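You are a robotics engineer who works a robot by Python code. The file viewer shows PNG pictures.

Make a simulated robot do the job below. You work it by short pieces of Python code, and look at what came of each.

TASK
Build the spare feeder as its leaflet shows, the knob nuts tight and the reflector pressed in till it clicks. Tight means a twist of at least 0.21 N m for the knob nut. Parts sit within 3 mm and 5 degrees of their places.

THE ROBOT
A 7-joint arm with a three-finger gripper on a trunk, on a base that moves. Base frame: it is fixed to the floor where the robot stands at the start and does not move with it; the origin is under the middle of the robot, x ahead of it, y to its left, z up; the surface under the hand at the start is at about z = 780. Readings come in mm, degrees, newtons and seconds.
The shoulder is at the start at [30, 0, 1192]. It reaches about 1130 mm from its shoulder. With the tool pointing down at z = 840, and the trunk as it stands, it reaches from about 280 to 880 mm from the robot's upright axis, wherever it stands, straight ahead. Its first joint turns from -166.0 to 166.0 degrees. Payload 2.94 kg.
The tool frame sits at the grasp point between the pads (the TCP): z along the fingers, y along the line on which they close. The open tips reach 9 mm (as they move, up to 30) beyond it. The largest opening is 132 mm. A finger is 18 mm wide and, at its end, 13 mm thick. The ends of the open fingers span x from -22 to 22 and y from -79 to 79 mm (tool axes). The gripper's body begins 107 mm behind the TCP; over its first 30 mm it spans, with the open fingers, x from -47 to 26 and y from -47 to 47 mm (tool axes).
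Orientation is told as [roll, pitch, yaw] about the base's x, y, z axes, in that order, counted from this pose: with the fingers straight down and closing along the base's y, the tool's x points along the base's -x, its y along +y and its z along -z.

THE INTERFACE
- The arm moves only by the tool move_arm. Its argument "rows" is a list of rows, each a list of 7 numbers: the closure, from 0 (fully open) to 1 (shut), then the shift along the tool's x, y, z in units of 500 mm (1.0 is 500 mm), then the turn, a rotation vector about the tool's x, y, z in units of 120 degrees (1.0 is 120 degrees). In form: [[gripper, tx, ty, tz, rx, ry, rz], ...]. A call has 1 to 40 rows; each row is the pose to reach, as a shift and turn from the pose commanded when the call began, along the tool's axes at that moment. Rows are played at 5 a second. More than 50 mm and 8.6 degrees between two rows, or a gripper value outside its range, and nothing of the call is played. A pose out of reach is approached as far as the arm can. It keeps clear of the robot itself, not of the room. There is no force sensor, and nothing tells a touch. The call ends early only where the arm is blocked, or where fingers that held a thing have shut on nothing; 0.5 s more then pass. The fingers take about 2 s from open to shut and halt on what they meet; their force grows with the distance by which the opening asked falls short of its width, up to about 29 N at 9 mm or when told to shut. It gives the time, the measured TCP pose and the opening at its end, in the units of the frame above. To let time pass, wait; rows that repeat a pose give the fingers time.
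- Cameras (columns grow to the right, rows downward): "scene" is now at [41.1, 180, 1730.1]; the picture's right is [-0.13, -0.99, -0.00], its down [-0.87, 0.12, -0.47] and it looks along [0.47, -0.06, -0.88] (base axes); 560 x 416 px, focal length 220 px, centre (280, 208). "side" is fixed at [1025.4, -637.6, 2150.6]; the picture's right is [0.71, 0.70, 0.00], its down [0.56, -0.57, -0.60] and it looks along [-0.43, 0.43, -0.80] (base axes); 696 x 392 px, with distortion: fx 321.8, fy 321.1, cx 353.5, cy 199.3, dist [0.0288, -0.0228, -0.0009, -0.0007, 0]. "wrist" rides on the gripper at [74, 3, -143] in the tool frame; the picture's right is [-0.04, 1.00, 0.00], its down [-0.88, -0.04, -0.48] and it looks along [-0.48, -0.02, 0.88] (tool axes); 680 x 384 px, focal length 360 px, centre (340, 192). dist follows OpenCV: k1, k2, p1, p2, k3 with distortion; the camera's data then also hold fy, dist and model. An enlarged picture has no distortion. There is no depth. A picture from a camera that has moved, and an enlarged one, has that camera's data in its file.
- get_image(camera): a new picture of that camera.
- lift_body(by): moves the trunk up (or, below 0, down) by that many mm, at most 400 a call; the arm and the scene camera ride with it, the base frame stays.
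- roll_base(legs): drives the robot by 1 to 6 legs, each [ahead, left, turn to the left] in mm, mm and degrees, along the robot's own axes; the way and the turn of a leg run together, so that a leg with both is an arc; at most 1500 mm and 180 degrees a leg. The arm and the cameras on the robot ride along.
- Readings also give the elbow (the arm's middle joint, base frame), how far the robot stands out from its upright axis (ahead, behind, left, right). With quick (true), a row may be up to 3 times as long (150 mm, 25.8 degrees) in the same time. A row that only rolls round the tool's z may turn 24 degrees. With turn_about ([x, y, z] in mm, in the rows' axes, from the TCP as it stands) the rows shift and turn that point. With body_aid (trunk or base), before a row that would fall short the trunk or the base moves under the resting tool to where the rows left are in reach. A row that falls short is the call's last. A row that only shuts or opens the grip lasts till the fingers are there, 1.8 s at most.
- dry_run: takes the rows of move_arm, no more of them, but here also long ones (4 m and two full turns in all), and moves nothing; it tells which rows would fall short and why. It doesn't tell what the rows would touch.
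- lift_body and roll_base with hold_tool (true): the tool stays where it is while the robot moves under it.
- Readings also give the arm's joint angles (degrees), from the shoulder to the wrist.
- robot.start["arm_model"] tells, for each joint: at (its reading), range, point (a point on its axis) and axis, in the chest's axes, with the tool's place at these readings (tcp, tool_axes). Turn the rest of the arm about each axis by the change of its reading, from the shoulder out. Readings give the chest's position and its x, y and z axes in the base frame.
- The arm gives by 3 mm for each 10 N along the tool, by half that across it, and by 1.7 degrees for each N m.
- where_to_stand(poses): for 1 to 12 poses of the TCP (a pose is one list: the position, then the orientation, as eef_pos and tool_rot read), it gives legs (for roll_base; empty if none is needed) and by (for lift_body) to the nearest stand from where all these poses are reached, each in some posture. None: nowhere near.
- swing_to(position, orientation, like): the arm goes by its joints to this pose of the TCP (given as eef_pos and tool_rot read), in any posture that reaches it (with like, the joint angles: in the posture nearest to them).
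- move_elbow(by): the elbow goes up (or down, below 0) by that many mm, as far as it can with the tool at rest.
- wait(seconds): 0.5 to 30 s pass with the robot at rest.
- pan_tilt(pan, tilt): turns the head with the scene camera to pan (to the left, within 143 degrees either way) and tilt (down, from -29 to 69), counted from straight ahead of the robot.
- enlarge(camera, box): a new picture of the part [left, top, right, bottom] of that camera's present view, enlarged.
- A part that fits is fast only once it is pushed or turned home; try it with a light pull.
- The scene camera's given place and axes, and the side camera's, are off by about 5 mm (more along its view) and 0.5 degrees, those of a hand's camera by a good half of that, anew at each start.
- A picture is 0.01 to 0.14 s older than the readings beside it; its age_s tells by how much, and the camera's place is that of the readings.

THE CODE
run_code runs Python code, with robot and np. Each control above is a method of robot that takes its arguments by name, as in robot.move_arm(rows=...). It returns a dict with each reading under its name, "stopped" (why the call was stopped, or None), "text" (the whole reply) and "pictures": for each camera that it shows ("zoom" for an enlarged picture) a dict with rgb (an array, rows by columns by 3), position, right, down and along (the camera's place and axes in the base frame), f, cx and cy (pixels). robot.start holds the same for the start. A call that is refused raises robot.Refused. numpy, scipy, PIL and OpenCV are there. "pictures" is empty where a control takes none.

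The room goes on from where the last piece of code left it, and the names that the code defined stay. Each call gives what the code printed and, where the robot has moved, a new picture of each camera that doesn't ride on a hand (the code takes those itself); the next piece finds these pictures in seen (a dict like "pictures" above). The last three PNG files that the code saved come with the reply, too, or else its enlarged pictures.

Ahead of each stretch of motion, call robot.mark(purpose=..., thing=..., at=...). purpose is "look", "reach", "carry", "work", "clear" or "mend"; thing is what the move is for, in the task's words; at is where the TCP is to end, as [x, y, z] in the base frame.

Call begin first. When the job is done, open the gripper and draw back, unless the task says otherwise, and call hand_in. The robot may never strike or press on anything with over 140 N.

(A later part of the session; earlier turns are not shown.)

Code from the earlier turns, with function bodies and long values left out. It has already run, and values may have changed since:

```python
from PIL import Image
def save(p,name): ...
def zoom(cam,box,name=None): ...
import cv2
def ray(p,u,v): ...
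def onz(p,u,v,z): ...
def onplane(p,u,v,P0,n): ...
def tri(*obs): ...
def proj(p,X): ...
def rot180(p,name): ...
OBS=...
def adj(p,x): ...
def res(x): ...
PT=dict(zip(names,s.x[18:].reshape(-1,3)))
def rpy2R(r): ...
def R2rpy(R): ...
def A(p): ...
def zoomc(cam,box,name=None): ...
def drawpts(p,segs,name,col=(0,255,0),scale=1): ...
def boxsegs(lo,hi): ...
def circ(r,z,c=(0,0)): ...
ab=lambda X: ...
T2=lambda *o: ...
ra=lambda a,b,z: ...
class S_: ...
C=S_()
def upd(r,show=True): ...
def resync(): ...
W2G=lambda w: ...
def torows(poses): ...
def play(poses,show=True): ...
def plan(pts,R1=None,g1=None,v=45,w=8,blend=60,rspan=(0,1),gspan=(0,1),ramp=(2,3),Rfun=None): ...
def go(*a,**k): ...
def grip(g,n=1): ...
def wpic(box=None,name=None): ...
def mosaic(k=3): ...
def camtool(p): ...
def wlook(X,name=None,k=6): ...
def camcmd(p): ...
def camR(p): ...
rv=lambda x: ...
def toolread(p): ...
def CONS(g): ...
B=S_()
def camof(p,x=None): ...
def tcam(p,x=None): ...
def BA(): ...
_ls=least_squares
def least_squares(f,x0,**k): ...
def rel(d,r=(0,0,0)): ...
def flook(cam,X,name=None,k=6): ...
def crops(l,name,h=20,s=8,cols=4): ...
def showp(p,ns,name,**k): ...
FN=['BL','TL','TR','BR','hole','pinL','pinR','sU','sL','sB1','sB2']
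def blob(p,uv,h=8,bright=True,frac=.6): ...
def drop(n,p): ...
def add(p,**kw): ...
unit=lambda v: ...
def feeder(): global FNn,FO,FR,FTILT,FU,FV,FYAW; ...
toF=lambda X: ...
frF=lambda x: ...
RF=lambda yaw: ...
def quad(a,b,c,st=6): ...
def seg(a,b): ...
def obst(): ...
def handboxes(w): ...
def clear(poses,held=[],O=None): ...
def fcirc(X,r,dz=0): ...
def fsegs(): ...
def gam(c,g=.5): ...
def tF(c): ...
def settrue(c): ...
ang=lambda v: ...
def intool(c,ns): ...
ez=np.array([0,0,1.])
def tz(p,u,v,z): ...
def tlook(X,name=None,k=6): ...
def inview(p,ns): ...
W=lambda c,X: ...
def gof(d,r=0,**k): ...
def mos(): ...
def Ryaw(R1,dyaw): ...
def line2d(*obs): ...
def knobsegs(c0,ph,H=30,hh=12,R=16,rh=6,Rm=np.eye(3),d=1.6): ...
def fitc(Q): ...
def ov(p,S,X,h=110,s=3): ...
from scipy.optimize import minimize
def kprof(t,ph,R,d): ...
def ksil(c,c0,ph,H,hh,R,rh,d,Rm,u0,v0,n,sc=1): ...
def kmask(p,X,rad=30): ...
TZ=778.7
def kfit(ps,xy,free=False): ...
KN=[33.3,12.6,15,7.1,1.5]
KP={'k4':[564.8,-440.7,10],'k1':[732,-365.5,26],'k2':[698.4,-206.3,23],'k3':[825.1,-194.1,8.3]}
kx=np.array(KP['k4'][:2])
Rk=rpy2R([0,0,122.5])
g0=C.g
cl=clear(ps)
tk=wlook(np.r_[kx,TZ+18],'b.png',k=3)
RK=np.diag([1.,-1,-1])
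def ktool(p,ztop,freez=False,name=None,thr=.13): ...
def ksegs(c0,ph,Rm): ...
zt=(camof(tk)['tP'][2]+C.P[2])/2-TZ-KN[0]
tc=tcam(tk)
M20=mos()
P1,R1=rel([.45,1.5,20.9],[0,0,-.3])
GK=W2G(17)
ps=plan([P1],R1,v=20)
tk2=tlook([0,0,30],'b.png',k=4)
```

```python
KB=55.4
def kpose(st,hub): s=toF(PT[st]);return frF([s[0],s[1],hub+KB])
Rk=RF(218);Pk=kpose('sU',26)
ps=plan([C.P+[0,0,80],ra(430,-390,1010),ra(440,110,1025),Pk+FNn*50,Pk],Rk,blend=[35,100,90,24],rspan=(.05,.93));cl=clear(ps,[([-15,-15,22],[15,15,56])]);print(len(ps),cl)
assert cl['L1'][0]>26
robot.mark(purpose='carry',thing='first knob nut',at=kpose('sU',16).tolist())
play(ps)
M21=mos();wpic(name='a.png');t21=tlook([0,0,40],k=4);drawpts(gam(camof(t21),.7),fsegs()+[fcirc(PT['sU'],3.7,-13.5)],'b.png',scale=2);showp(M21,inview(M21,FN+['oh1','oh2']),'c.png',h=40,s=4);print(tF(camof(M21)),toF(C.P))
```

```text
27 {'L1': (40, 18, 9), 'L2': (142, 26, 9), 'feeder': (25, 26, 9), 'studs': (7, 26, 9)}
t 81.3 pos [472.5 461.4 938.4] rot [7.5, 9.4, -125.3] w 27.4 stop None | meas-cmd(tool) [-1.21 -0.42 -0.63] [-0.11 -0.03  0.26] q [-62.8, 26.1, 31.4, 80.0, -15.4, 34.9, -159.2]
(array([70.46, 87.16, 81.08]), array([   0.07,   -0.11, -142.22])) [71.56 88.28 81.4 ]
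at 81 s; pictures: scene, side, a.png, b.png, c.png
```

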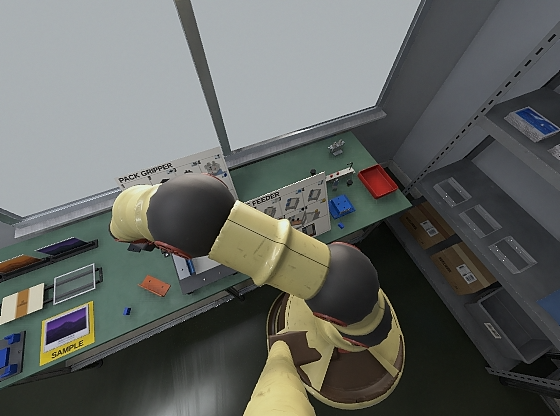

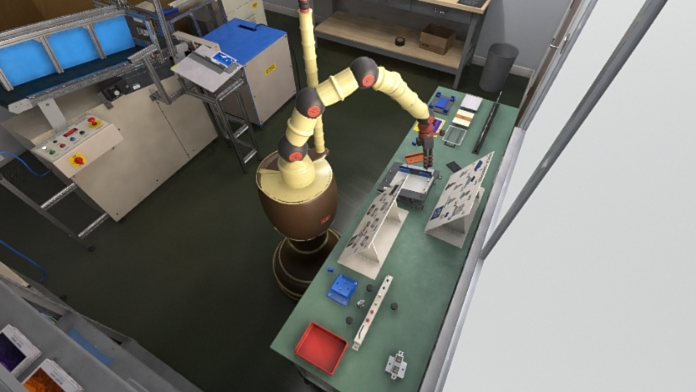

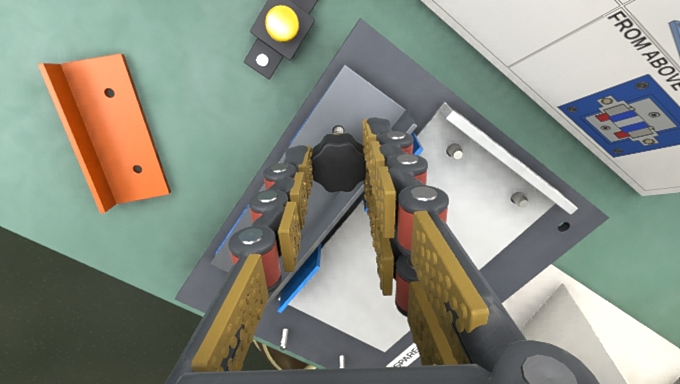

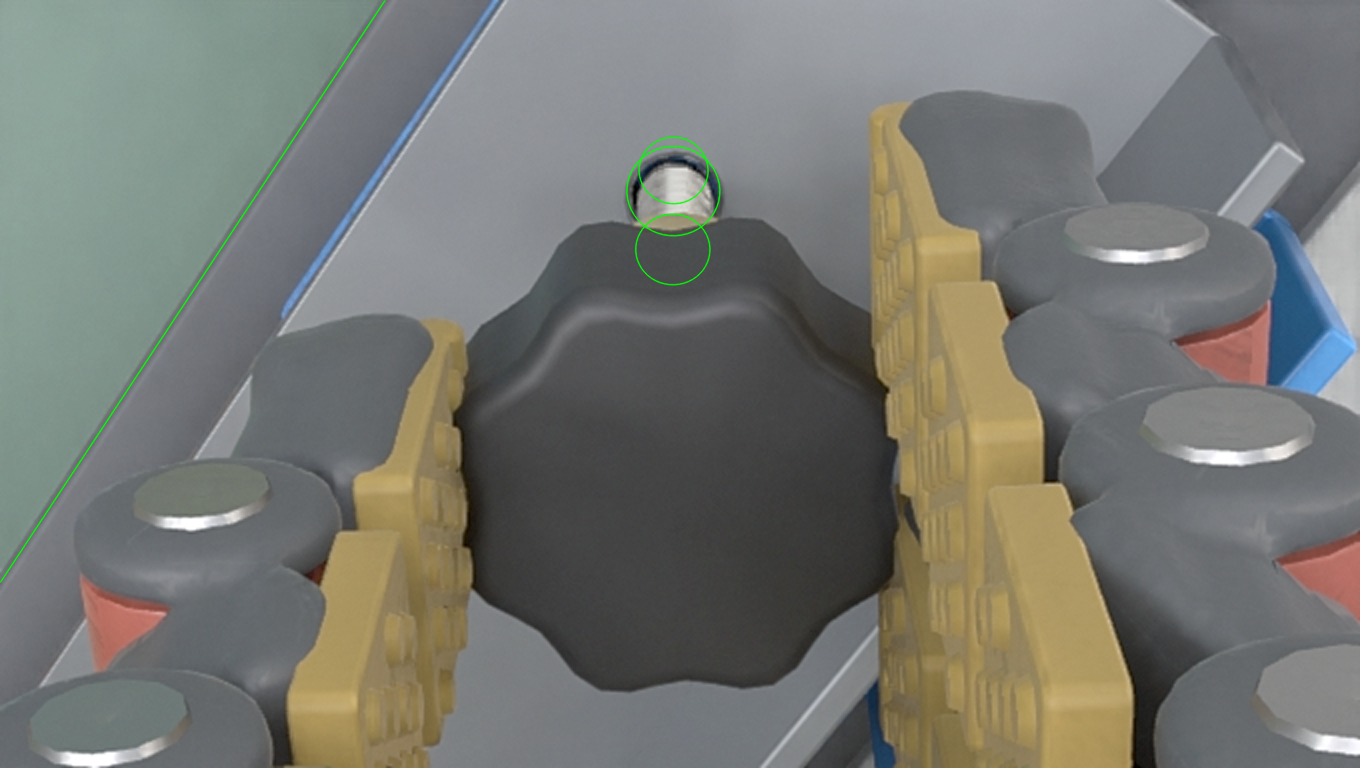

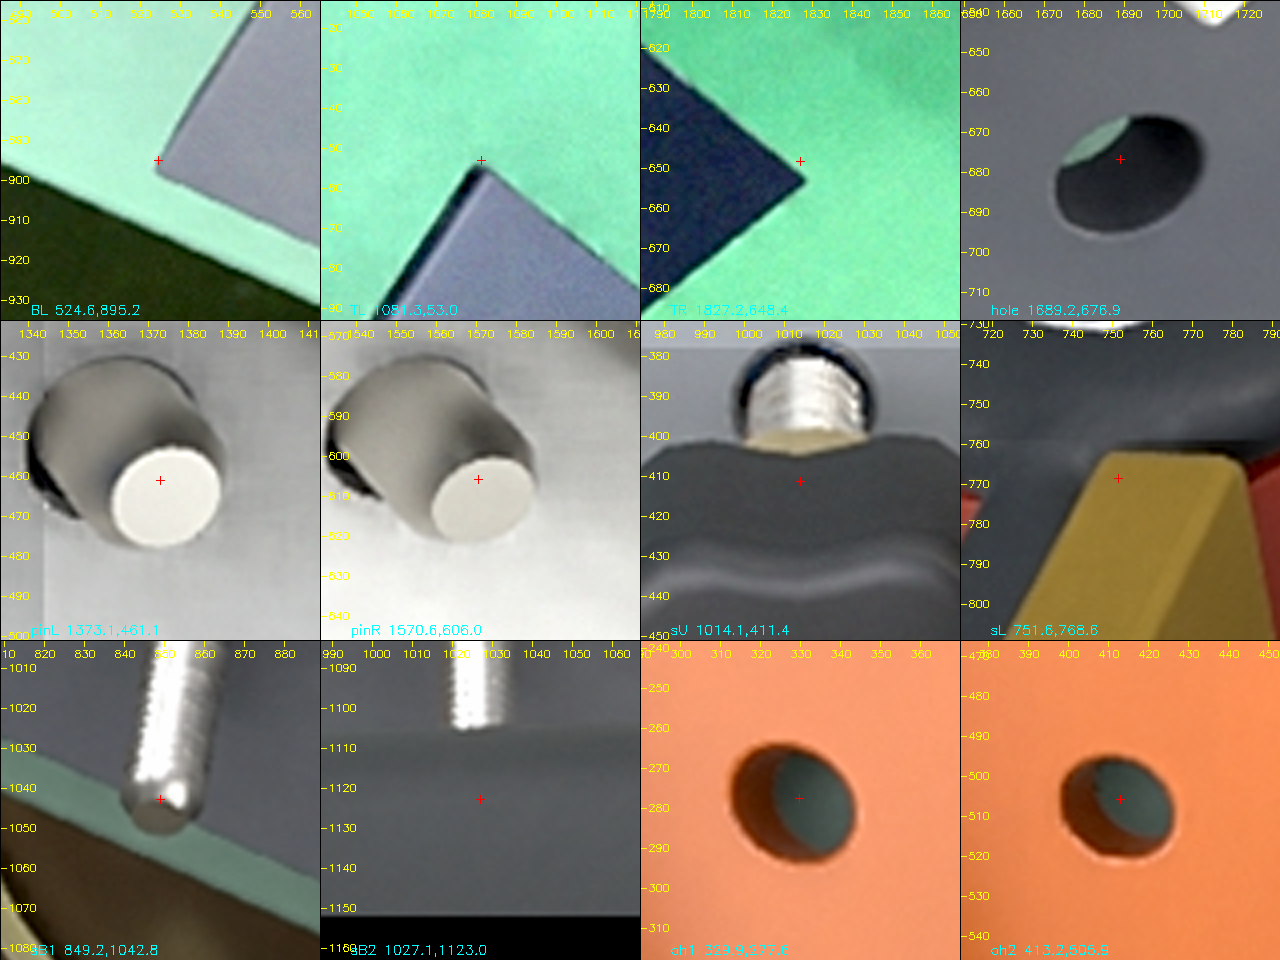

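```python
add(M21,BL=(523.3,898),TL=(1082,55.7),TR=(1829,653.2),hole=(1691.3,681),pinL=(1374.5,465.2),pinR=(1571.7,611),sB1=(849,1046.5),oh1=(328.3,279),oh2=(412.4,507.7))
BA();feeder();c=camof(M21);print(tF(c),toF(C.P))
print('hub-stud',W(c,[-.4,0,KB])-toF(PT['sU']))
print('flange end top',toF(onplane(camof(t21),1293/2,151/2,frF([16.5+89.6,0,0]),FU)),toF(onplane(camof(t21),1293/2,151/2,frF([0,60.7,0]),FV)))
print('stud base',toF(onplane(camof(t21),675/2,196/2,frF([0,0,5.3]),FNn)))
```

```text
rms 0.38 max 2.4 he [ 1.97  0.93 -1.65  0.03 -0.07  0.03] +- [0.34 0.3  0.71 0.05 0.07 0.05]
yaw 16.337328354573287 tilt 11.995905833499434 [447.46 362.41 843.66]
BL [291.8  436.6  816.37] [-131.37  114.98    0.01]
TL [538.39 508.76 870.96] [131.29 114.86   0.01]
TR [603.12 288.24 870.96] [ 131.38 -114.95   -0.01]
BR [356.54 216.04 816.37] [-131.3  -114.88   -0.01]
hole [573.72 301.45 865.75] [106.33 -94.01  -0.01]
pinL [538.09 407.79 877.19] [104.52  18.06  12.06]
pinR [555.6  348.34 877.19] [104.6  -43.92  12.05]
sU [486.09 465.72 876.8 ] [71.57 88.28 18.67]
sL [382.7  435.24 854.49] [-38.49  88.11  19.25]
sB1 [335.65 348.63 839.57] [-109.6    18.23   19.1 ]
sB2 [353.05 289.16 839.56] [-109.63  -43.73   19.1 ]
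(array([70.83, 87.41, 80.21]), array([   0.04,   -0.13, -142.18])) [71.65 88.36 81.26]
hub-stud [-1.14 -1.22  6.14]
flange end top [106.1   58.85  27.38] [106.81  60.7   32.46]
stud base [71.94 88.39  5.3 ]
at 81 s; pictures: none, as the robot has not moved
```

```python
gof([.7,.7,-4.5],v=8)
def track(pa,pb,ns,h=22,s=30):
    ca,cb=camof(pa),camof(pb);out={};ga=np.asarray(pa['rgb']).astype(np.float32).mean(2);gb=np.asarray(pb['rgb']).astype(np.float32).mean(2)
    for n in ns:
        X=PT[n];ub=proj(cb,X);u0,v0=np.round(ub).astype(int)
        if min(u0,v0)<h+s or u0>gb.shape[1]-h-s or v0>gb.shape[0]-h-s: continue
        nn=FNn if n in FN else ez;src=np.float32([ub,ub+[10,0],ub+[0,10]]);oa=[o[1:] for o in OBS[n] if o[0] is pa];off=(np.array(oa[0])-proj(ca,X)) if oa else 0
        dst=np.float32([proj(ca,onplane(cb,*q,X,nn))+off for q in src]);M=cv2.getAffineTransform(np.float32(src-ub+h-.5),dst-.5)
        T=cv2.warpAffine(ga,M,(2*h,2*h),flags=cv2.INTER_LINEAR|cv2.WARP_INVERSE_MAP)
        r=cv2.matchTemplate(gb[v0-h-s:v0+h+s,u0-h-s:u0+h+s],T,cv2.TM_CCOEFF_NORMED);j,i=np.unravel_index(r.argmax(),r.shape)
        if r.max()<.85 or not(0<i<2*s and 0<j<2*s): continue
        sp=lambda a,b,c:(a-c)/(2*(a-2*b+c))
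        out[n]=(u0-s+i+sp(*r[j,i-1:i+2]),v0-s+j+sp(*r[j-1:j+2,i]))
    return out
def locate(p,obs):
    k=('w',p['k'])
    def f(x): c=camof(p,{**B.x,k:x});return np.r_[np.concatenate([(proj(c,PT[n])-uv)/.7 for n,uv in obs.items()]),x[:3]/.8,x[3:]/.06]
    s=_ls(f,np.zeros(6),loss='soft_l1');B.x[k]=s.x;c=camof(p);print('located',list(obs),'res',np.abs(s.fun[:-6]).max().round(1),*tF(c),'cmd',toF(C.P),'act-cmd',toF(c['tP'])-toF(C.P));return c
NS21=['BL','TL','TR','hole','pinL','pinR','oh1','oh2']
M22=mos();c=locate(M22,track(M21,M22,NS21));print('hub-stud',W(c,[-.4,0,KB])-toF(PT['sU']))
t22=tlook([0,0,40],'b.png',k=4)
```

```text
t 82.0 pos [476.4 461.4 933. ] rot [7.5, 9.3, -125.3] w 27.4 stop None | meas-cmd(tool) [-0.87  2.12  0.93] [-0.11 -0.13  0.24] q [-62.6, 26.8, 31.4, 79.5, -15.4, 34.8, -159.3]
located ['BL', 'TL', 'TR', 'hole', 'pinL', 'pinR', 'oh1', 'oh2'] res 2.0 [72.62 88.29 75.71] [   0.02   -0.19 -142.17] cmd [72.35 89.06 76.76] act-cmd [ 0.27 -0.77 -1.05]
hub-stud [ 0.6  -0.36  1.64]
at 82 s; pictures: scene, side, b.png
```

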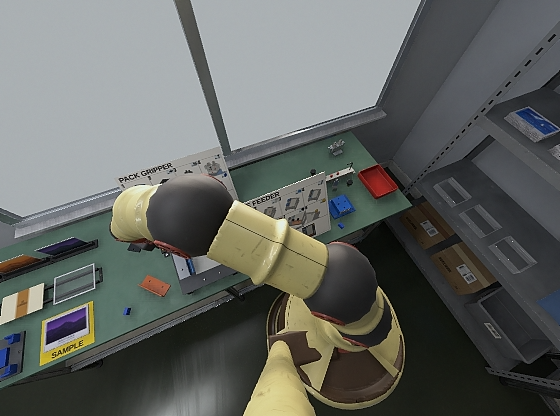

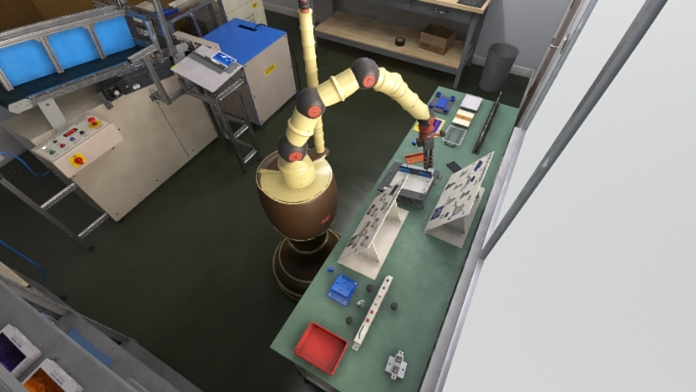

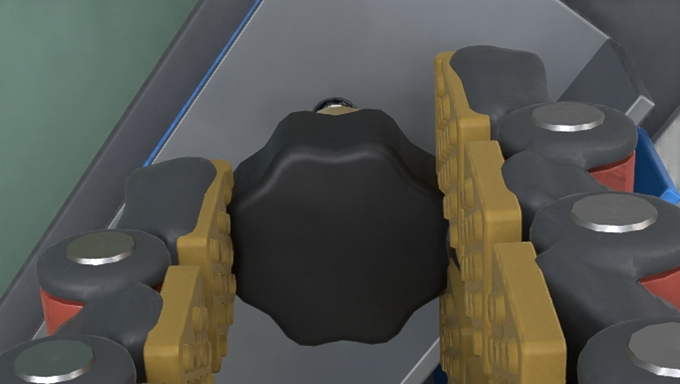

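```python
gof([[-.5,.3,-1.2],[-.5,.3,-7]],v=4,blend=.6)
M23=mos();c=locate(M23,track(M21,M23,NS21));print('hub-stud',W(c,[-.4,0,KB])-toF(PT['sU']))
t23=tlook([0,0,40],'b.png',k=4);flook('side',PT['sU'],'c.png')
```

```text
t 83.2 pos [477.2 464.1 924.3] rot [7.5, 9.3, -125.3] w 27.4 stop None | meas-cmd(tool) [0.55 0.61 2.76] [-0.11 -0.13  0.24] q [-62.6, 27.4, 31.5, 79.1, -15.6, 34.3, -159.2]
located ['BL', 'TL', 'TR', 'hole', 'pinL', 'pinR', 'oh1', 'oh2'] res 4.8 [72.61 88.48 69.  ] [   0.01   -0.23 -142.18] cmd [71.85 89.36 69.76] act-cmd [ 0.77 -0.88 -0.76]
hub-stud [ 0.55 -0.19 -5.07]
at 83 s; pictures: scene, side, b.png, c.png
```

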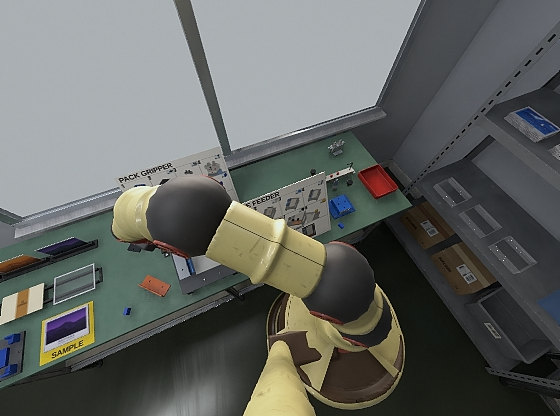

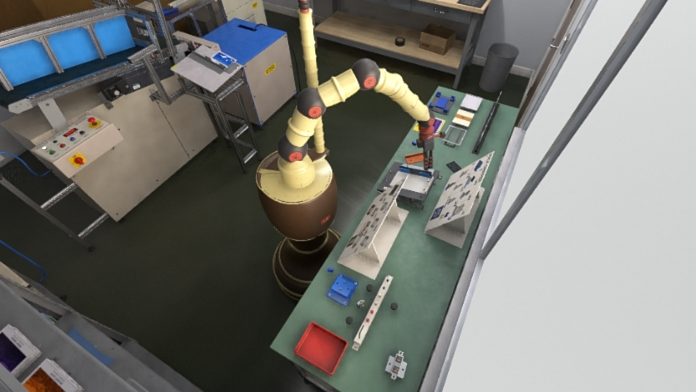

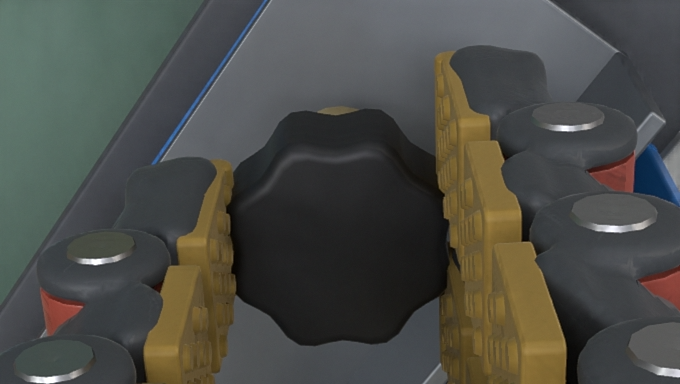

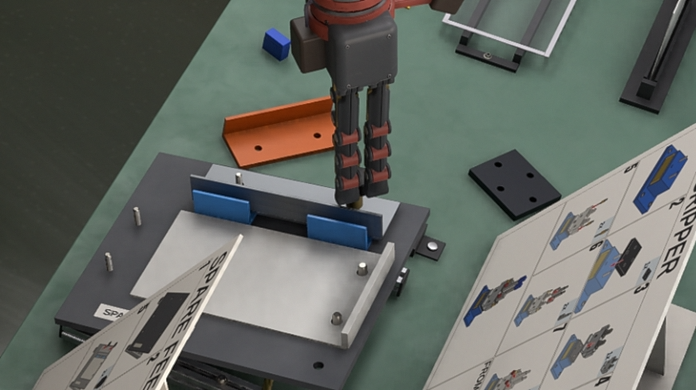

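```python
gof([0,0,-4.5],v=4)
NS21=['TL','TR','hole','pinL','pinR','oh1','oh2']
M24=mos();c=locate(M24,track(M21,M24,NS21));print('hub',W(c,[-.4,0,KB]))
t24=tlook([0,0,40],'b.png',k=4);flook('side',PT['sU'],'c.png')
```

```text
t 84.2 pos [477.9 463.7 922.4] rot [7.5, 9.3, -125.3] w 27.4 stop None | meas-cmd(tool) [0.31 1.16 0.23] [-0.11 -0.13  0.24] q [-62.5, 27.8, 31.5, 78.8, -15.5, 34.3, -159.3]
located ['TL', 'TR', 'hole', 'pinL', 'pinR', 'oh1', 'oh2'] res 1.4 [72.24 88.87 66.64] [   0.04   -0.17 -142.14] cmd [71.85 89.36 65.26] act-cmd [ 0.39 -0.49  1.39]
hub [71.81 88.49 11.25]
at 84 s; pictures: scene, side, b.png, c.png
```

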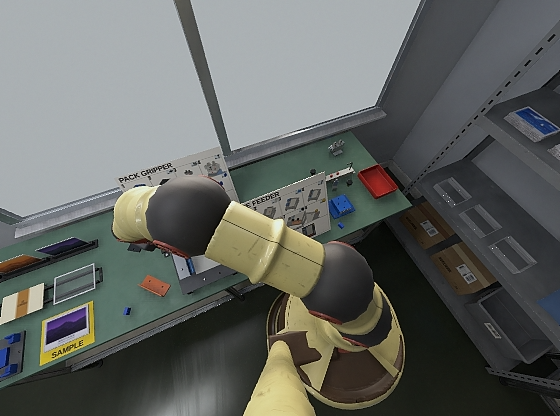

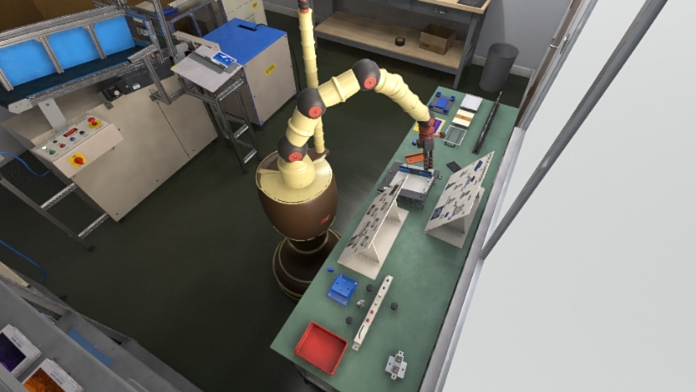

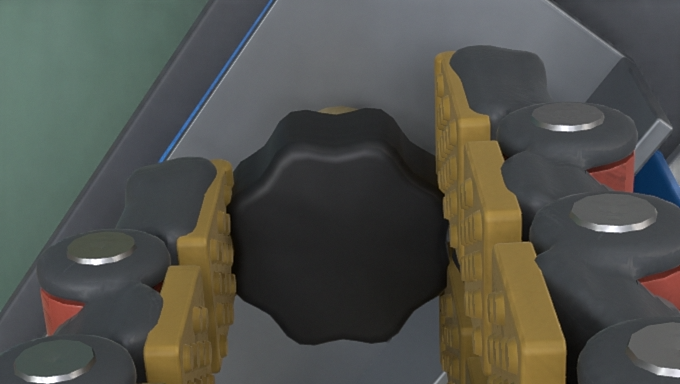

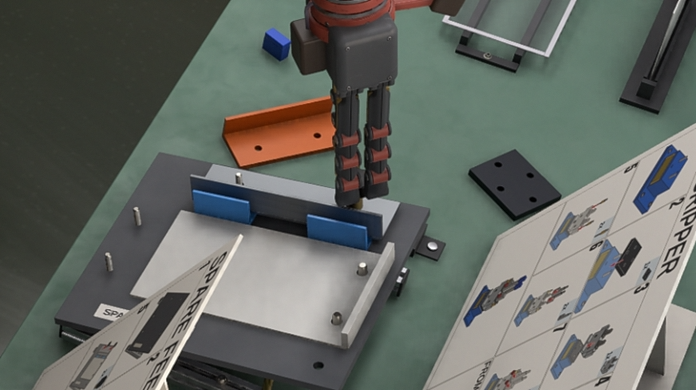

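```python
def rollposes(P,R,g,a,step=23.5):
    N=1
    while True:
        sp=np.minimum(1,np.minimum((np.arange(N)+1)/1.6,(N-np.arange(N))/1.6))
        if sp.sum()*step>=abs(a):break
        N+=1
    return np.cumsum(sp)/sp.sum()*a
def roll(a,g=None,step=23.5,pre=None,post=None,show=True):
    g=(C.g if pre is None else pre) if g is None else g
    rows=([[pre,0,0,0,0,0,0]] if pre is not None else [])+[[g,0,0,0,0,0,float(x)/120] for x in rollposes(0,0,0,a,step)]+([[post,0,0,0,0,0,a/120]] if post is not None else [])
    r=robot.move_arm(rows=rows);C.R=C.R@rv([0,0,a]);C.g=g if post is None else post;upd(r,show)
    if r['stopped']:print(r['text'])
    return r
print(clear([(C.P,C.R@rv([0,0,a]),W2G(40)) for a in range(0,360,15)]))
robot.mark(purpose='work',thing='first knob nut',at=C.P.tolist())
roll(315)
M25=mos();wpic(name='a.png');showp(M25,inview(M25,FN+['oh1','oh2']),'c.png',h=40,s=4);t25=tlook([0,0,40],'b.png',k=4)
c=locate(M25,track(M21,M25,NS21));print('hub',W(c,[-.4,0,KB]))
```

```text
{'L1': (135, 8, 2), 'L2': (134, 18.5, 5), 'feeder': (35, 17, 5), 'studs': (25, 3.5, 5)}
t 87.8 pos [476.4 463.6 923.1] rot [11.8, 1.4, -80.4] w 27.4 stop None | meas-cmd(tool) [-0.43 -0.28 -0.76] [ 0.08 -0.03 -0.11] q [-62.6, 20.6, 47.0, 67.2, -14.2, 37.5, 153.9]
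Traceback (most recent call last):
  File "code60", line 19, in <module>
    c=locate(M25,track(M21,M25,NS21));print('hub',W(c,[-.4,0,KB]))
  File "code57", line 19, in locate
    s=_ls(f,np.zeros(6),loss='soft_l1');B.x[k]=s.x;c=camof(p);print('located',list(obs),'res',np.abs(s.fun[:-6]).max().round(1),*tF(c),'cmd',toF(C.P),'act-cmd',toF(c['tP'])-toF(C.P));return c
  File "code57", line 18, in f
    def f(x): c=camof(p,{**B.x,k:x});return np.r_[np.concatenate([(proj(c,PT[n])-uv)/.7 for n,uv in obs.items()]),x[:3]/.8,x[3:]/.06]
                                                  ~~~~~~~~~~~~~~^^^^^^^^^^^^^^^^^^^^^^^^^^^^^^^^^^^^^^^^^^^^^^^^^
ValueError: need at least one array to concatenate
at 88 s; pictures: scene, side, a.png, c.png, b.png
```

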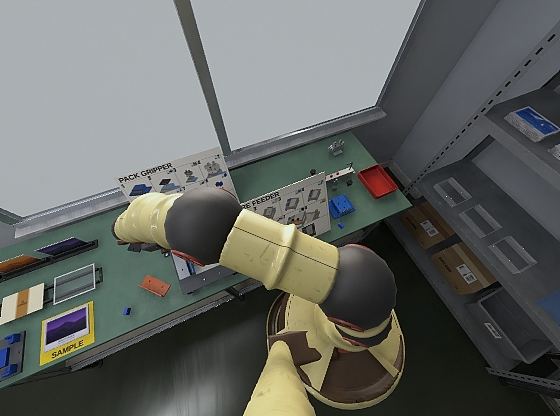

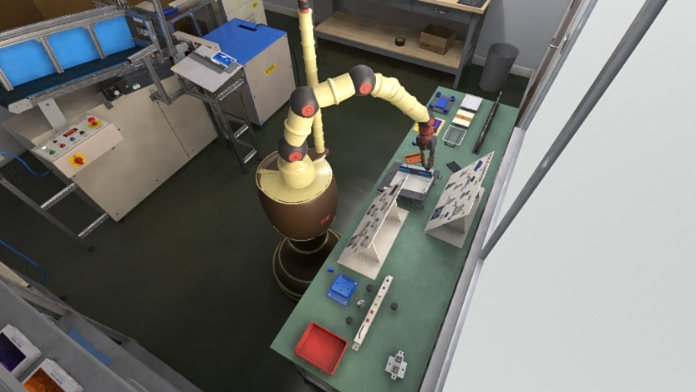

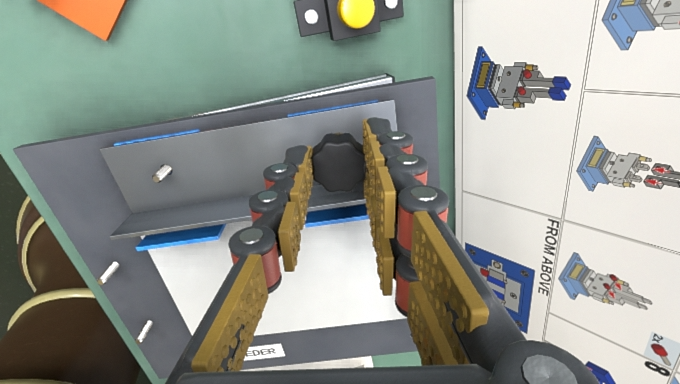

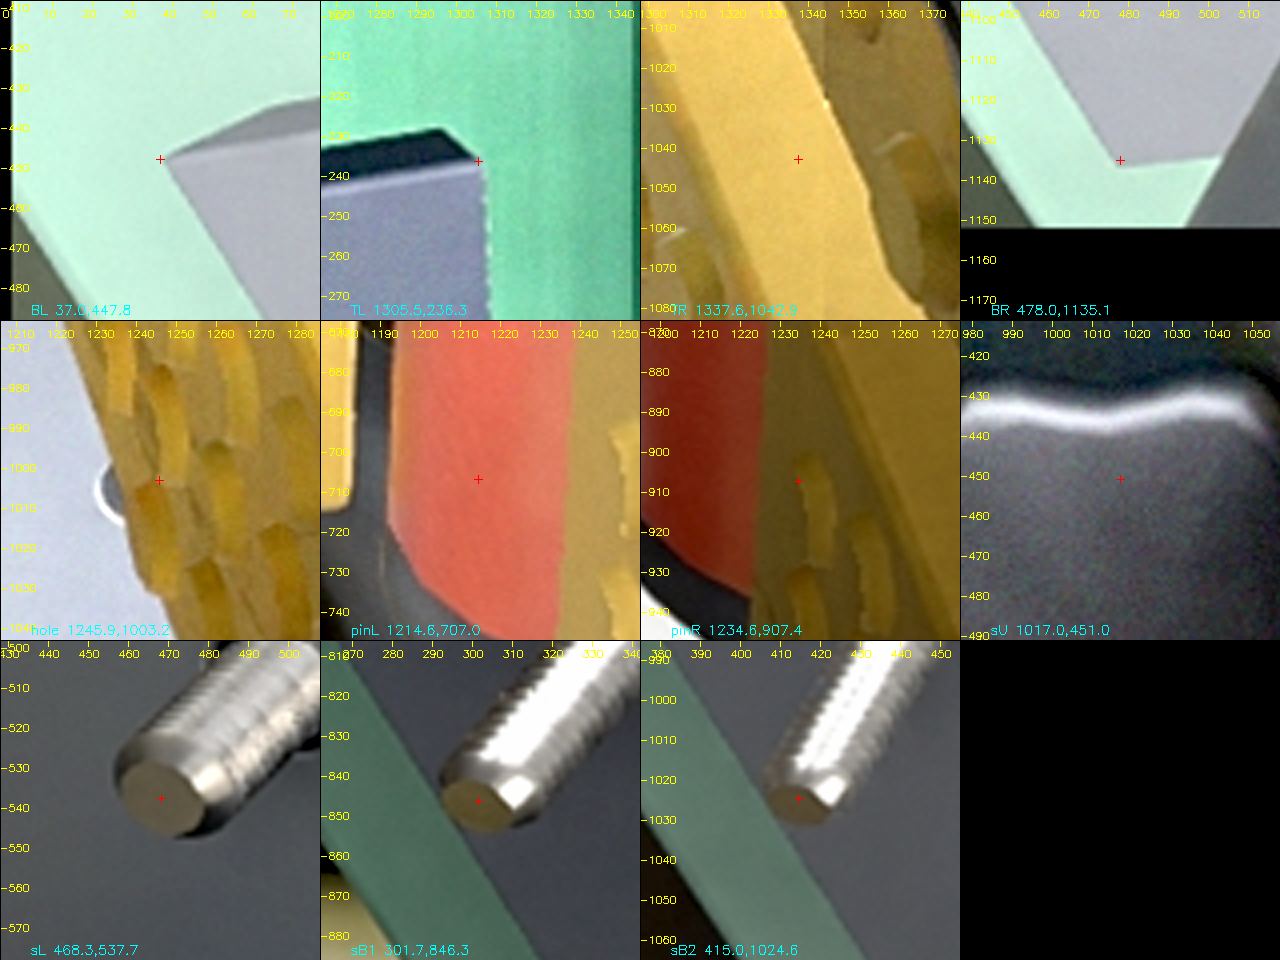

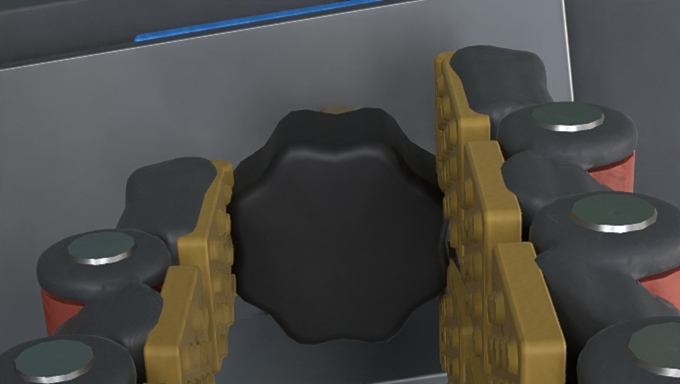

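```python
o25=dict(BL=(37.5,447.8),TL=(1306,236),BR=(477,1136.8),sL=(468.8,538.3),sB1=(301.3,847.5),sB2=(414.8,1026.5))
c=locate(M25,o25);print('hub',W(c,[-.2,0,KB]));add(M25,**o25)
```

```text
located ['BL', 'TL', 'BR', 'sL', 'sB1', 'sB2'] res 1.0 [71.41 89.05 65.8 ] [ -0.11   0.01 -96.89] cmd [71.85 89.36 65.26] act-cmd [-0.43 -0.31  0.55]
hub [71.28 88.88 10.4 ]
at 88 s; pictures: none, as the robot has not moved
```

```python
GO=W2G(38)
roll(-315,pre=GO)
M26=mos();c=locate(M26,track(M21,M26,NS21));t26=tlook([0,0,40],k=4)
hubT=(frF([71.6,88.4,10.4])-c['tP'])@c['tR'];print(hubT)
drawpts(gam(tcam(t26),.7),ksegs(hubT,22.5,RK),'a.png',scale=2)
```

```text
t 92.0 pos [477.  463.7 921.6] rot [7.4, 9.0, -124.8] w 38.1 stop None | meas-cmd(tool) [-0.33  0.34  0.84] [ 0.07 -0.37 -0.29] q [-62.5, 29.1, 29.1, 80.4, -15.5, 33.9, -159.7]
located ['TL', 'TR', 'hole', 'pinL', 'pinR', 'oh1', 'oh2'] res 1.5 [72.8  89.29 65.04] [  -0.1    -0.34 -141.7 ] cmd [71.85 89.36 65.26] act-cmd [ 0.95 -0.07 -0.21]
[-1.17  0.06 54.65]
at 92 s; pictures: scene, side, a.png
```

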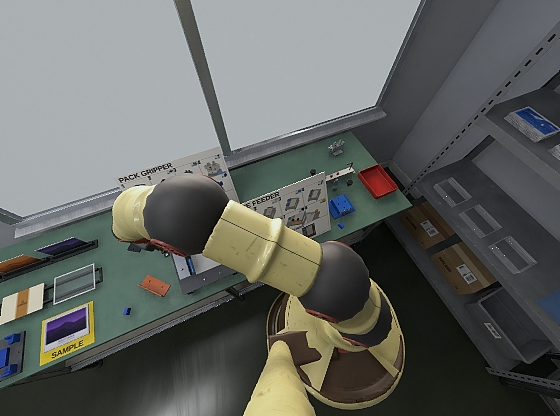

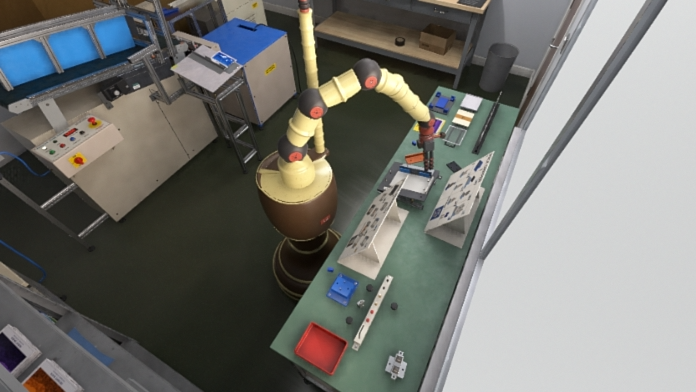

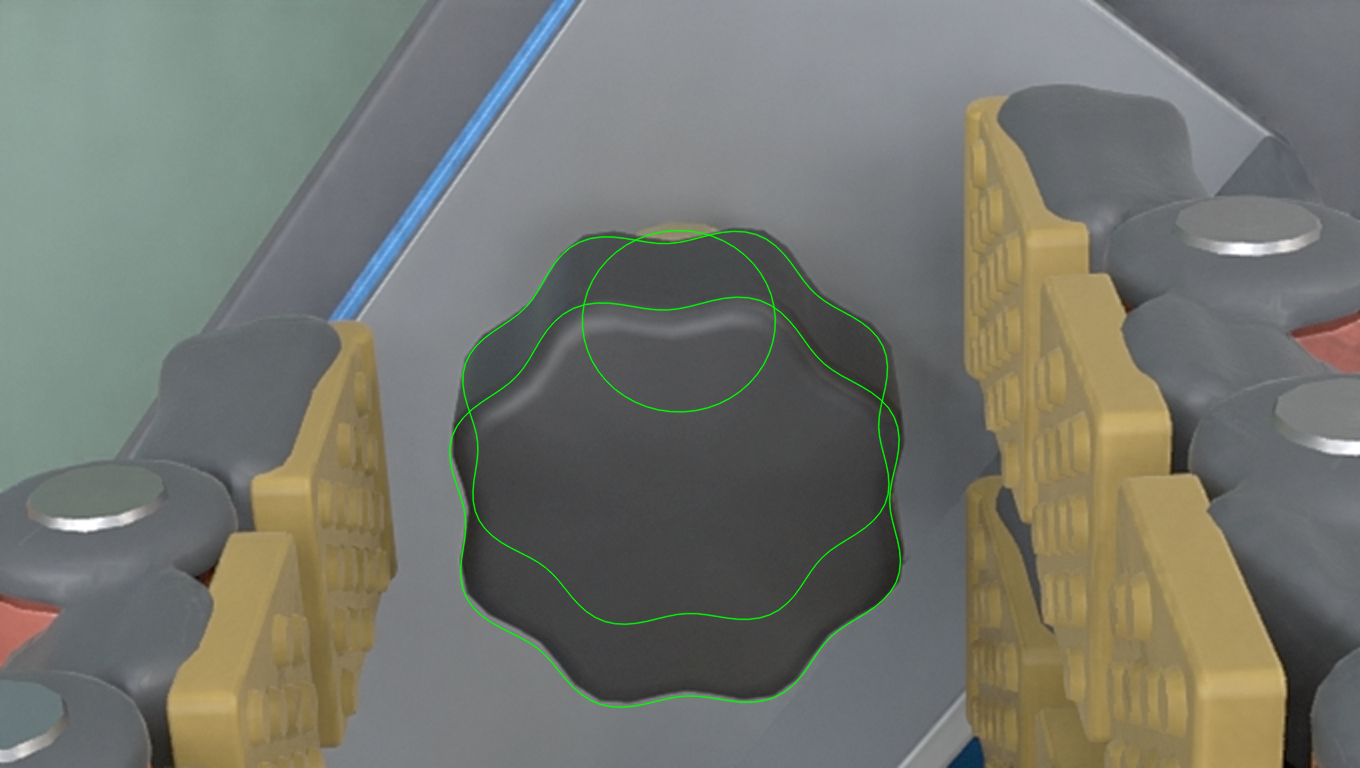

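```python
def roll(a,step=23.5,pre=None,shift=None,show=True):
    g=C.g if pre is None else pre;d=[0,0,0] if shift is None else ((FR@np.array(shift,float))@C.R/500).tolist()
    rows=([[C.g,*d,0,0,0]] if shift is not None else [])+([[pre,*d,0,0,0]] if pre is not None else [])+[[g,*d,0,0,float(x)/120] for x in rollposes(0,0,0,a,step)]
    r=robot.move_arm(rows=rows);C.P=C.P+C.R@np.array(d)*500;C.R=C.R@rv([0,0,a]);C.g=g;upd(r,show)
    if r['stopped']:print(r['text'])
    return r
roll(315,pre=GK,shift=[-.5,-.5,0])
M27=mos();c=locate(M27,track(M25,M27,list(o25),h=16,s=16));t27=tlook([0,0,40],'a.png',k=4)
```

```text
t 96.4 pos [476.8 461.9 921.7] rot [11.6, 1.4, -80.7] w 27.7 stop None | meas-cmd(tool) [-1.65 -0.01  0.59] [ 0.27 -0.09  0.19] q [-62.5, 21.4, 45.1, 68.9, -14.5, 37.0, 154.5]
located ['TL', 'sL', 'sB1', 'sB2'] res 1.0 [71.38 87.56 64.37] [ -0.22  -0.11 -97.19] cmd [71.35 88.86 65.26] act-cmd [ 0.03 -1.3  -0.89]
at 96 s; pictures: scene, side, a.png
```

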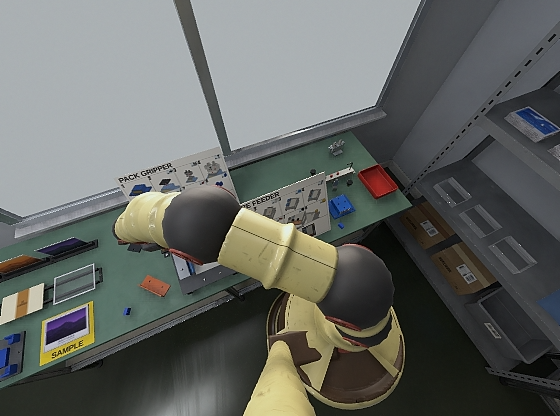

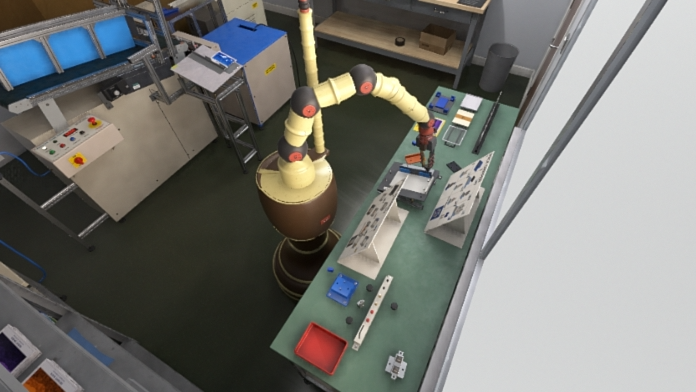

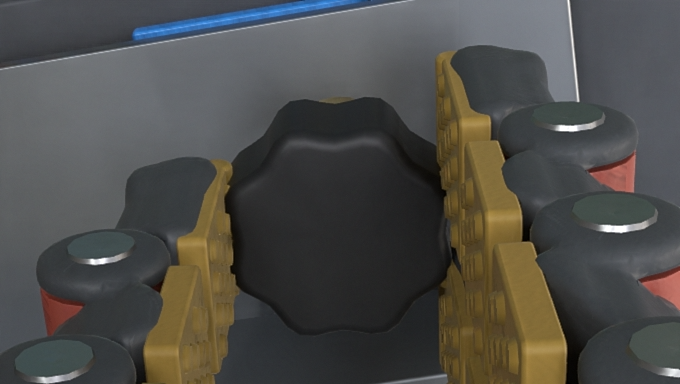

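```python
def ortho(p,z,lo=(-90,40),hi=(120,120),s=6):
    c=camof(p);src=np.float32([[0,0],[1,0],[1,1],[0,1]]);Wd,Hd=int((hi[0]-lo[0])*s),int((hi[1]-lo[1])*s)
    dst=np.float32([proj(c,frF([lo[0]+a*(hi[0]-lo[0]),hi[1]-b*(hi[1]-lo[1]),z]))-.5 for a,b in src]);Hm=cv2.getPerspectiveTransform(np.float32(src*[Wd,Hd]-.5),dst)
    return cv2.warpPerspective(np.asarray(p['rgb']).astype(np.uint8),Hm,(Wd,Hd),flags=cv2.INTER_CUBIC|cv2.WARP_INVERSE_MAP)
ims=[ortho(p,5.3,lo=(-90,75)) for p in(M21,M24,M25,M26,M27)]
for im in ims:
    for x in range(0,1260,12): im[int((120-107.8)*6),x:x+3]=[255,0,0]
    im[::4,int((106.1+90)*6)]=[255,0,0]
Image.fromarray(np.vstack(ims)).save('a.png')
d27=flook('side',PT['sU']+[0,0,10]);u,v=proj(camof(d27),PT['sU']+[0,0,10]).astype(int);Image.fromarray(d27['rgb'][v-60:v+50,u-90:u+80]).resize((1190,770),3).save('b.png')
s27=flook('scene',PT['sU']+[0,0,10],'c.png')
```

```text
at 96 s; pictures: a.png, b.png, c.png
```

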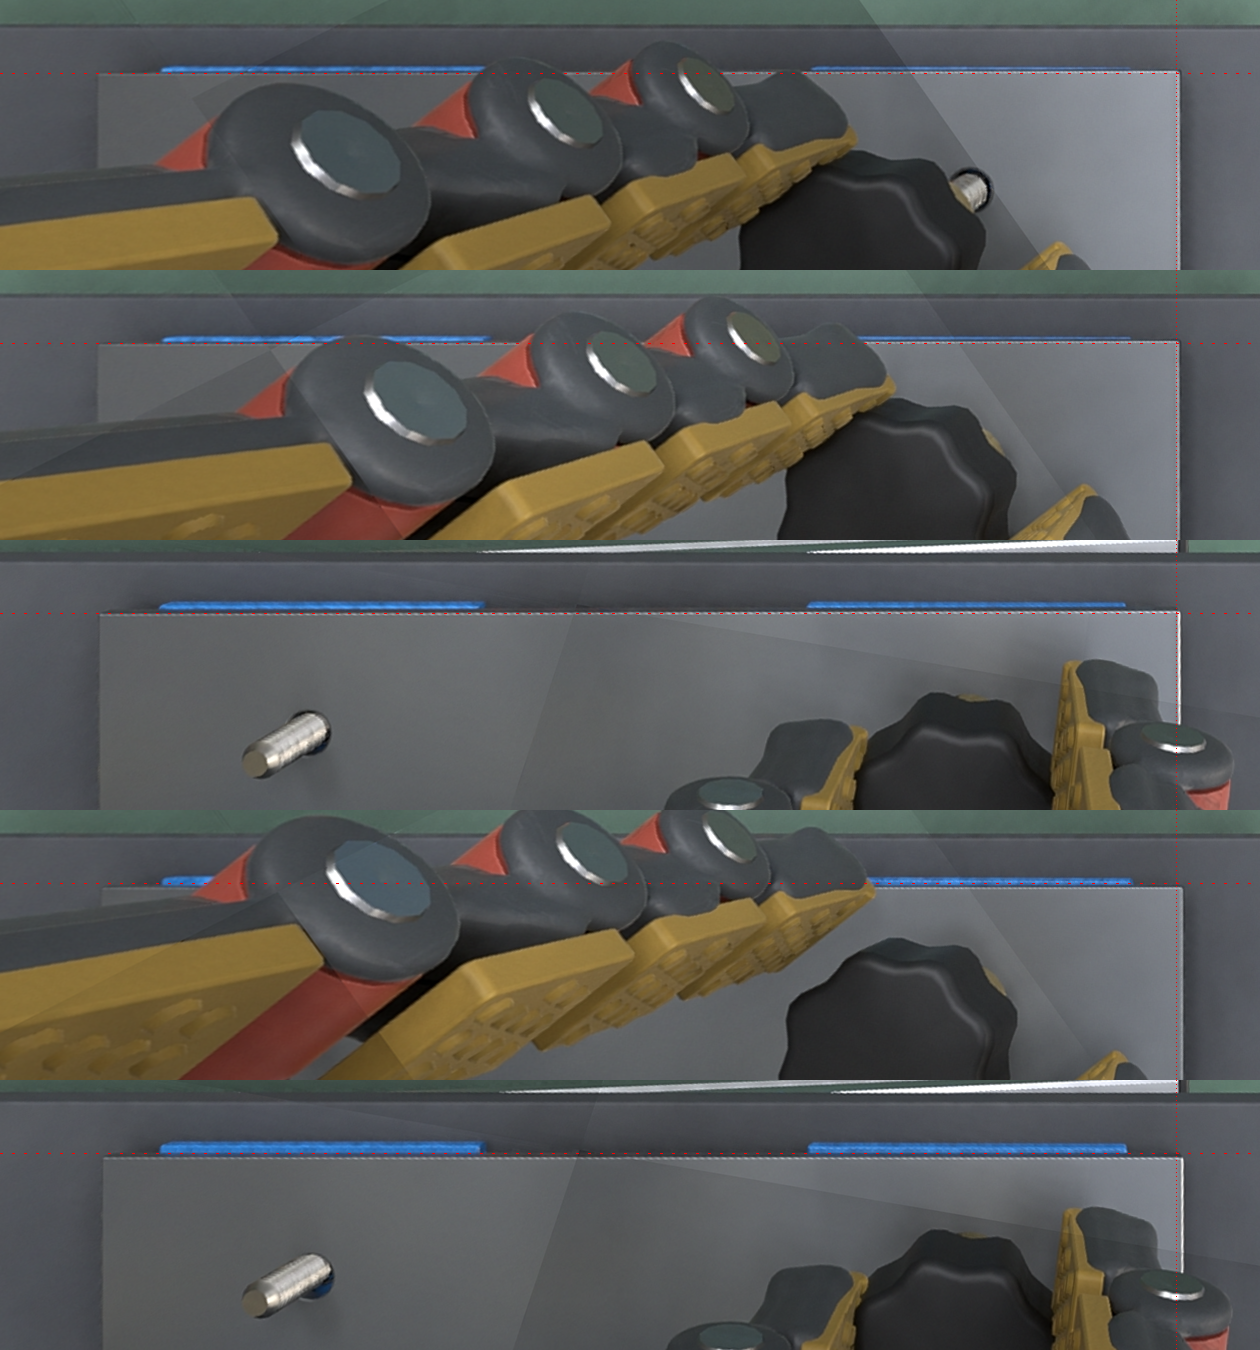

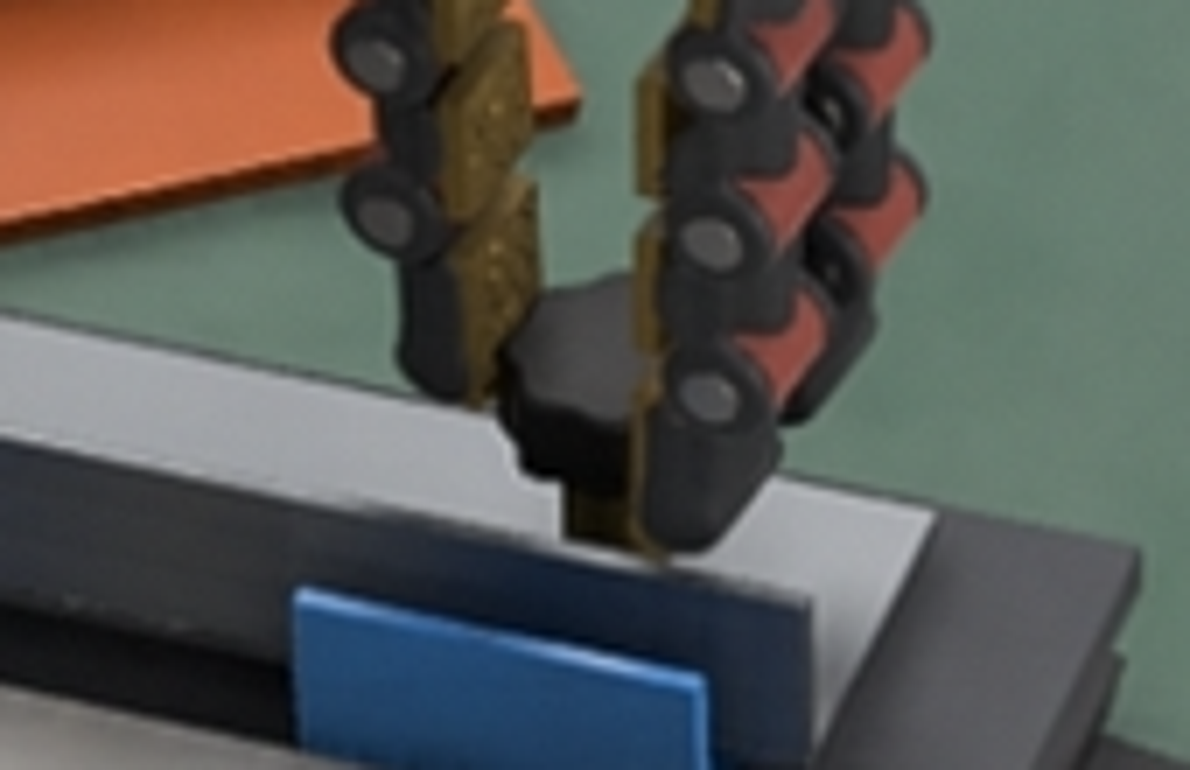

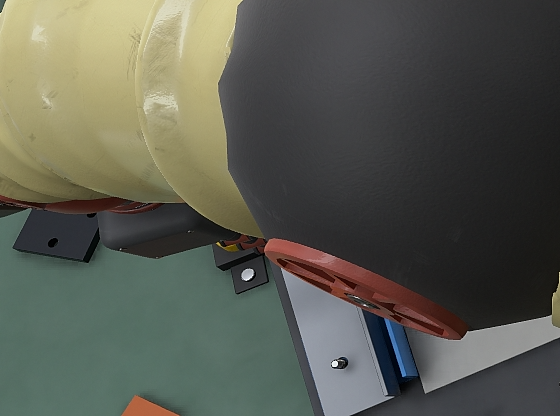

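```python
c=camof(M27);Tw=lambda S:[np.array(s,float)@c['tR'].T+c['tP'] for s in S]
S=Tw([[[-22,13.9,5],[-22,13.9,30],[-4,13.9,30]],[[-9,-13.9,5],[-9,-13.9,30],[9,-13.9,30]]])+[[frF([-73,v_,32.5]),frF([106.6,v_,32.5]),frF([106.6,v_,5])] for v_ in(58.6,61.2)]+fsegs()[:4]+ksegs(frF([71.6,88.3,9.5]),-97+22.5,FR)
def ovz(p,S,X,name,hw=90,hh=55,s=7):
    c=camof(p);u,v=np.round(proj(c,X)).astype(int);q=dict(c);q['rgb']=cv2.warpAffine(np.asarray(c['rgb']).astype(np.uint8),np.array([[1.,0,hw-u],[0,1,hh-v]]),(2*hw,2*hh));q['cx']-=u-hw;q['cy']-=v-hh
    drawpts(gam(q,.65),S,name,scale=s)
ovz(d27,S,PT['sU']+[0,0,10],'a.png')
```

```text
at 96 s; pictures: a.png
```

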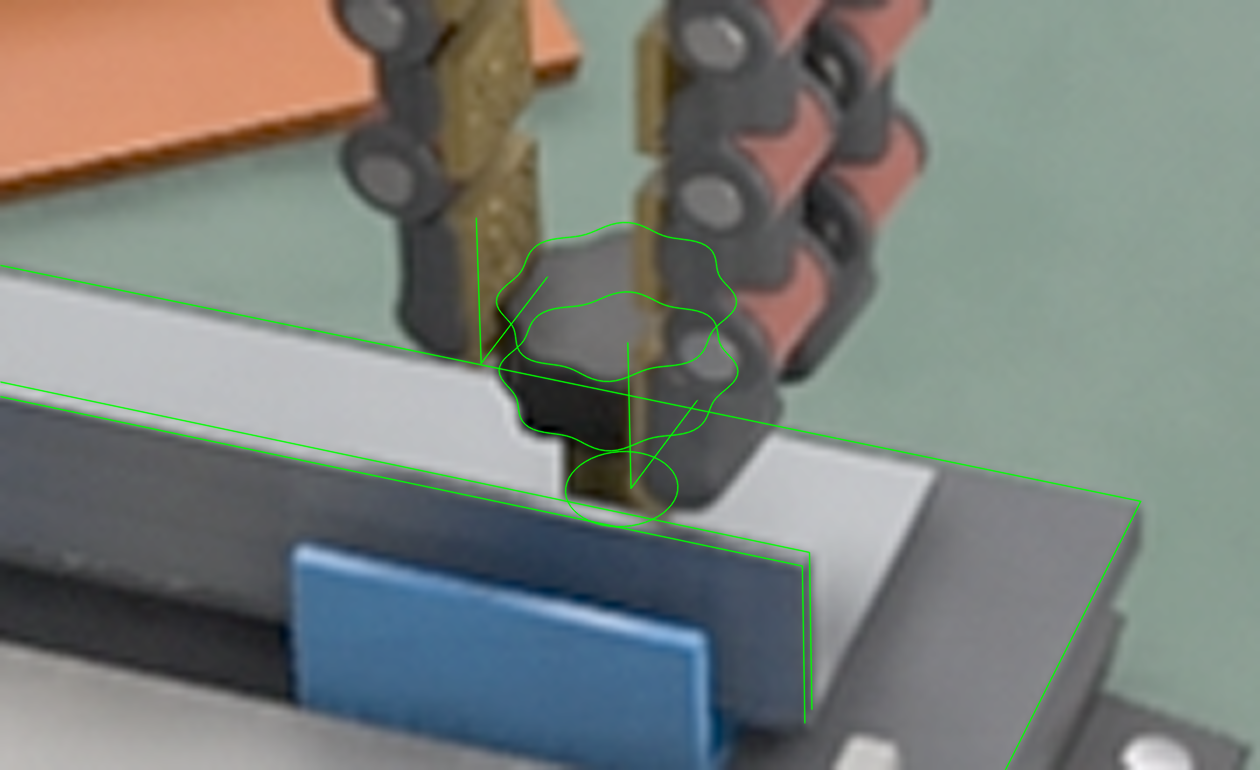

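```python
def cycle(back=315,fwd=315,lift=3.,shift=(0,0,0),show=True,gk=None):
    gk=GK if gk is None else gk
    d=(FR@np.array(shift,float))@C.R;up=(d-[0,0,lift])/500;d=d/500;rows=[[GO,0,0,0,0,0,0]]
    n=int(np.ceil((back-16)/23.5));rows+=[[GO,*up,0,0,-x/120] for x in np.linspace(8,back-8,n+1)]+[[GO,*d,0,0,-back/120],[gk,*d,0,0,-back/120]]
    if fwd: rows+=[[gk,*d,0,0,(x-back)/120] for x in rollposes(0,0,0,fwd)]
    r=robot.move_arm(rows=np.array(rows,float).tolist());C.P=C.P+C.R@d*500;C.R=C.R@rv([0,0,fwd-back]);C.g=gk;upd(r,show)
    if r['stopped']:print(r['text'])
    return r
cycle(shift=(.15,.2,.4))
M28=mos();c=locate(M28,track(M25,M28,list(o25),h=16,s=16));t28=tlook([0,0,40],'a.png',k=4)
if not C.r['stopped'] and abs(C.w-27.6)<.8:
    cycle()
    M29=mos();c=locate(M29,track(M25,M29,list(o25),h=16,s=16));t29=tlook([0,0,40],'b.png',k=4)
```

```text
t 105.1 pos [476.8 462.2 921.5] rot [11.9, 1.4, -80.6] w 27.1 stop None | meas-cmd(tool) [-1.58 -0.13  1.21] [-0.03 -0.07  0.09] q [-62.5, 21.3, 45.2, 68.9, -14.6, 36.8, 154.5]
located ['TL', 'sL', 'sB1', 'sB2'] res 1.0 [71.27 87.87 64.33] [  0.01  -0.1  -97.12] cmd [71.5  89.06 65.66] act-cmd [-0.22 -1.19 -1.32]
t 113.5 pos [476.7 462.3 921.7] rot [11.9, 1.4, -80.8] w 27.1 stop None | meas-cmd(tool) [-1.46 -0.17  1.  ] [-0.03 -0.11  0.28] q [-62.6, 22.1, 43.8, 69.8, -14.6, 36.7, 154.8]
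located ['TL', 'sL', 'sB1', 'sB2'] res 0.7 [71.22 87.98 64.63] [ -0.07  -0.13 -97.23] cmd [71.5  89.06 65.66] act-cmd [-0.27 -1.08 -1.02]
at 114 s; pictures: scene, side, a.png, b.png
```

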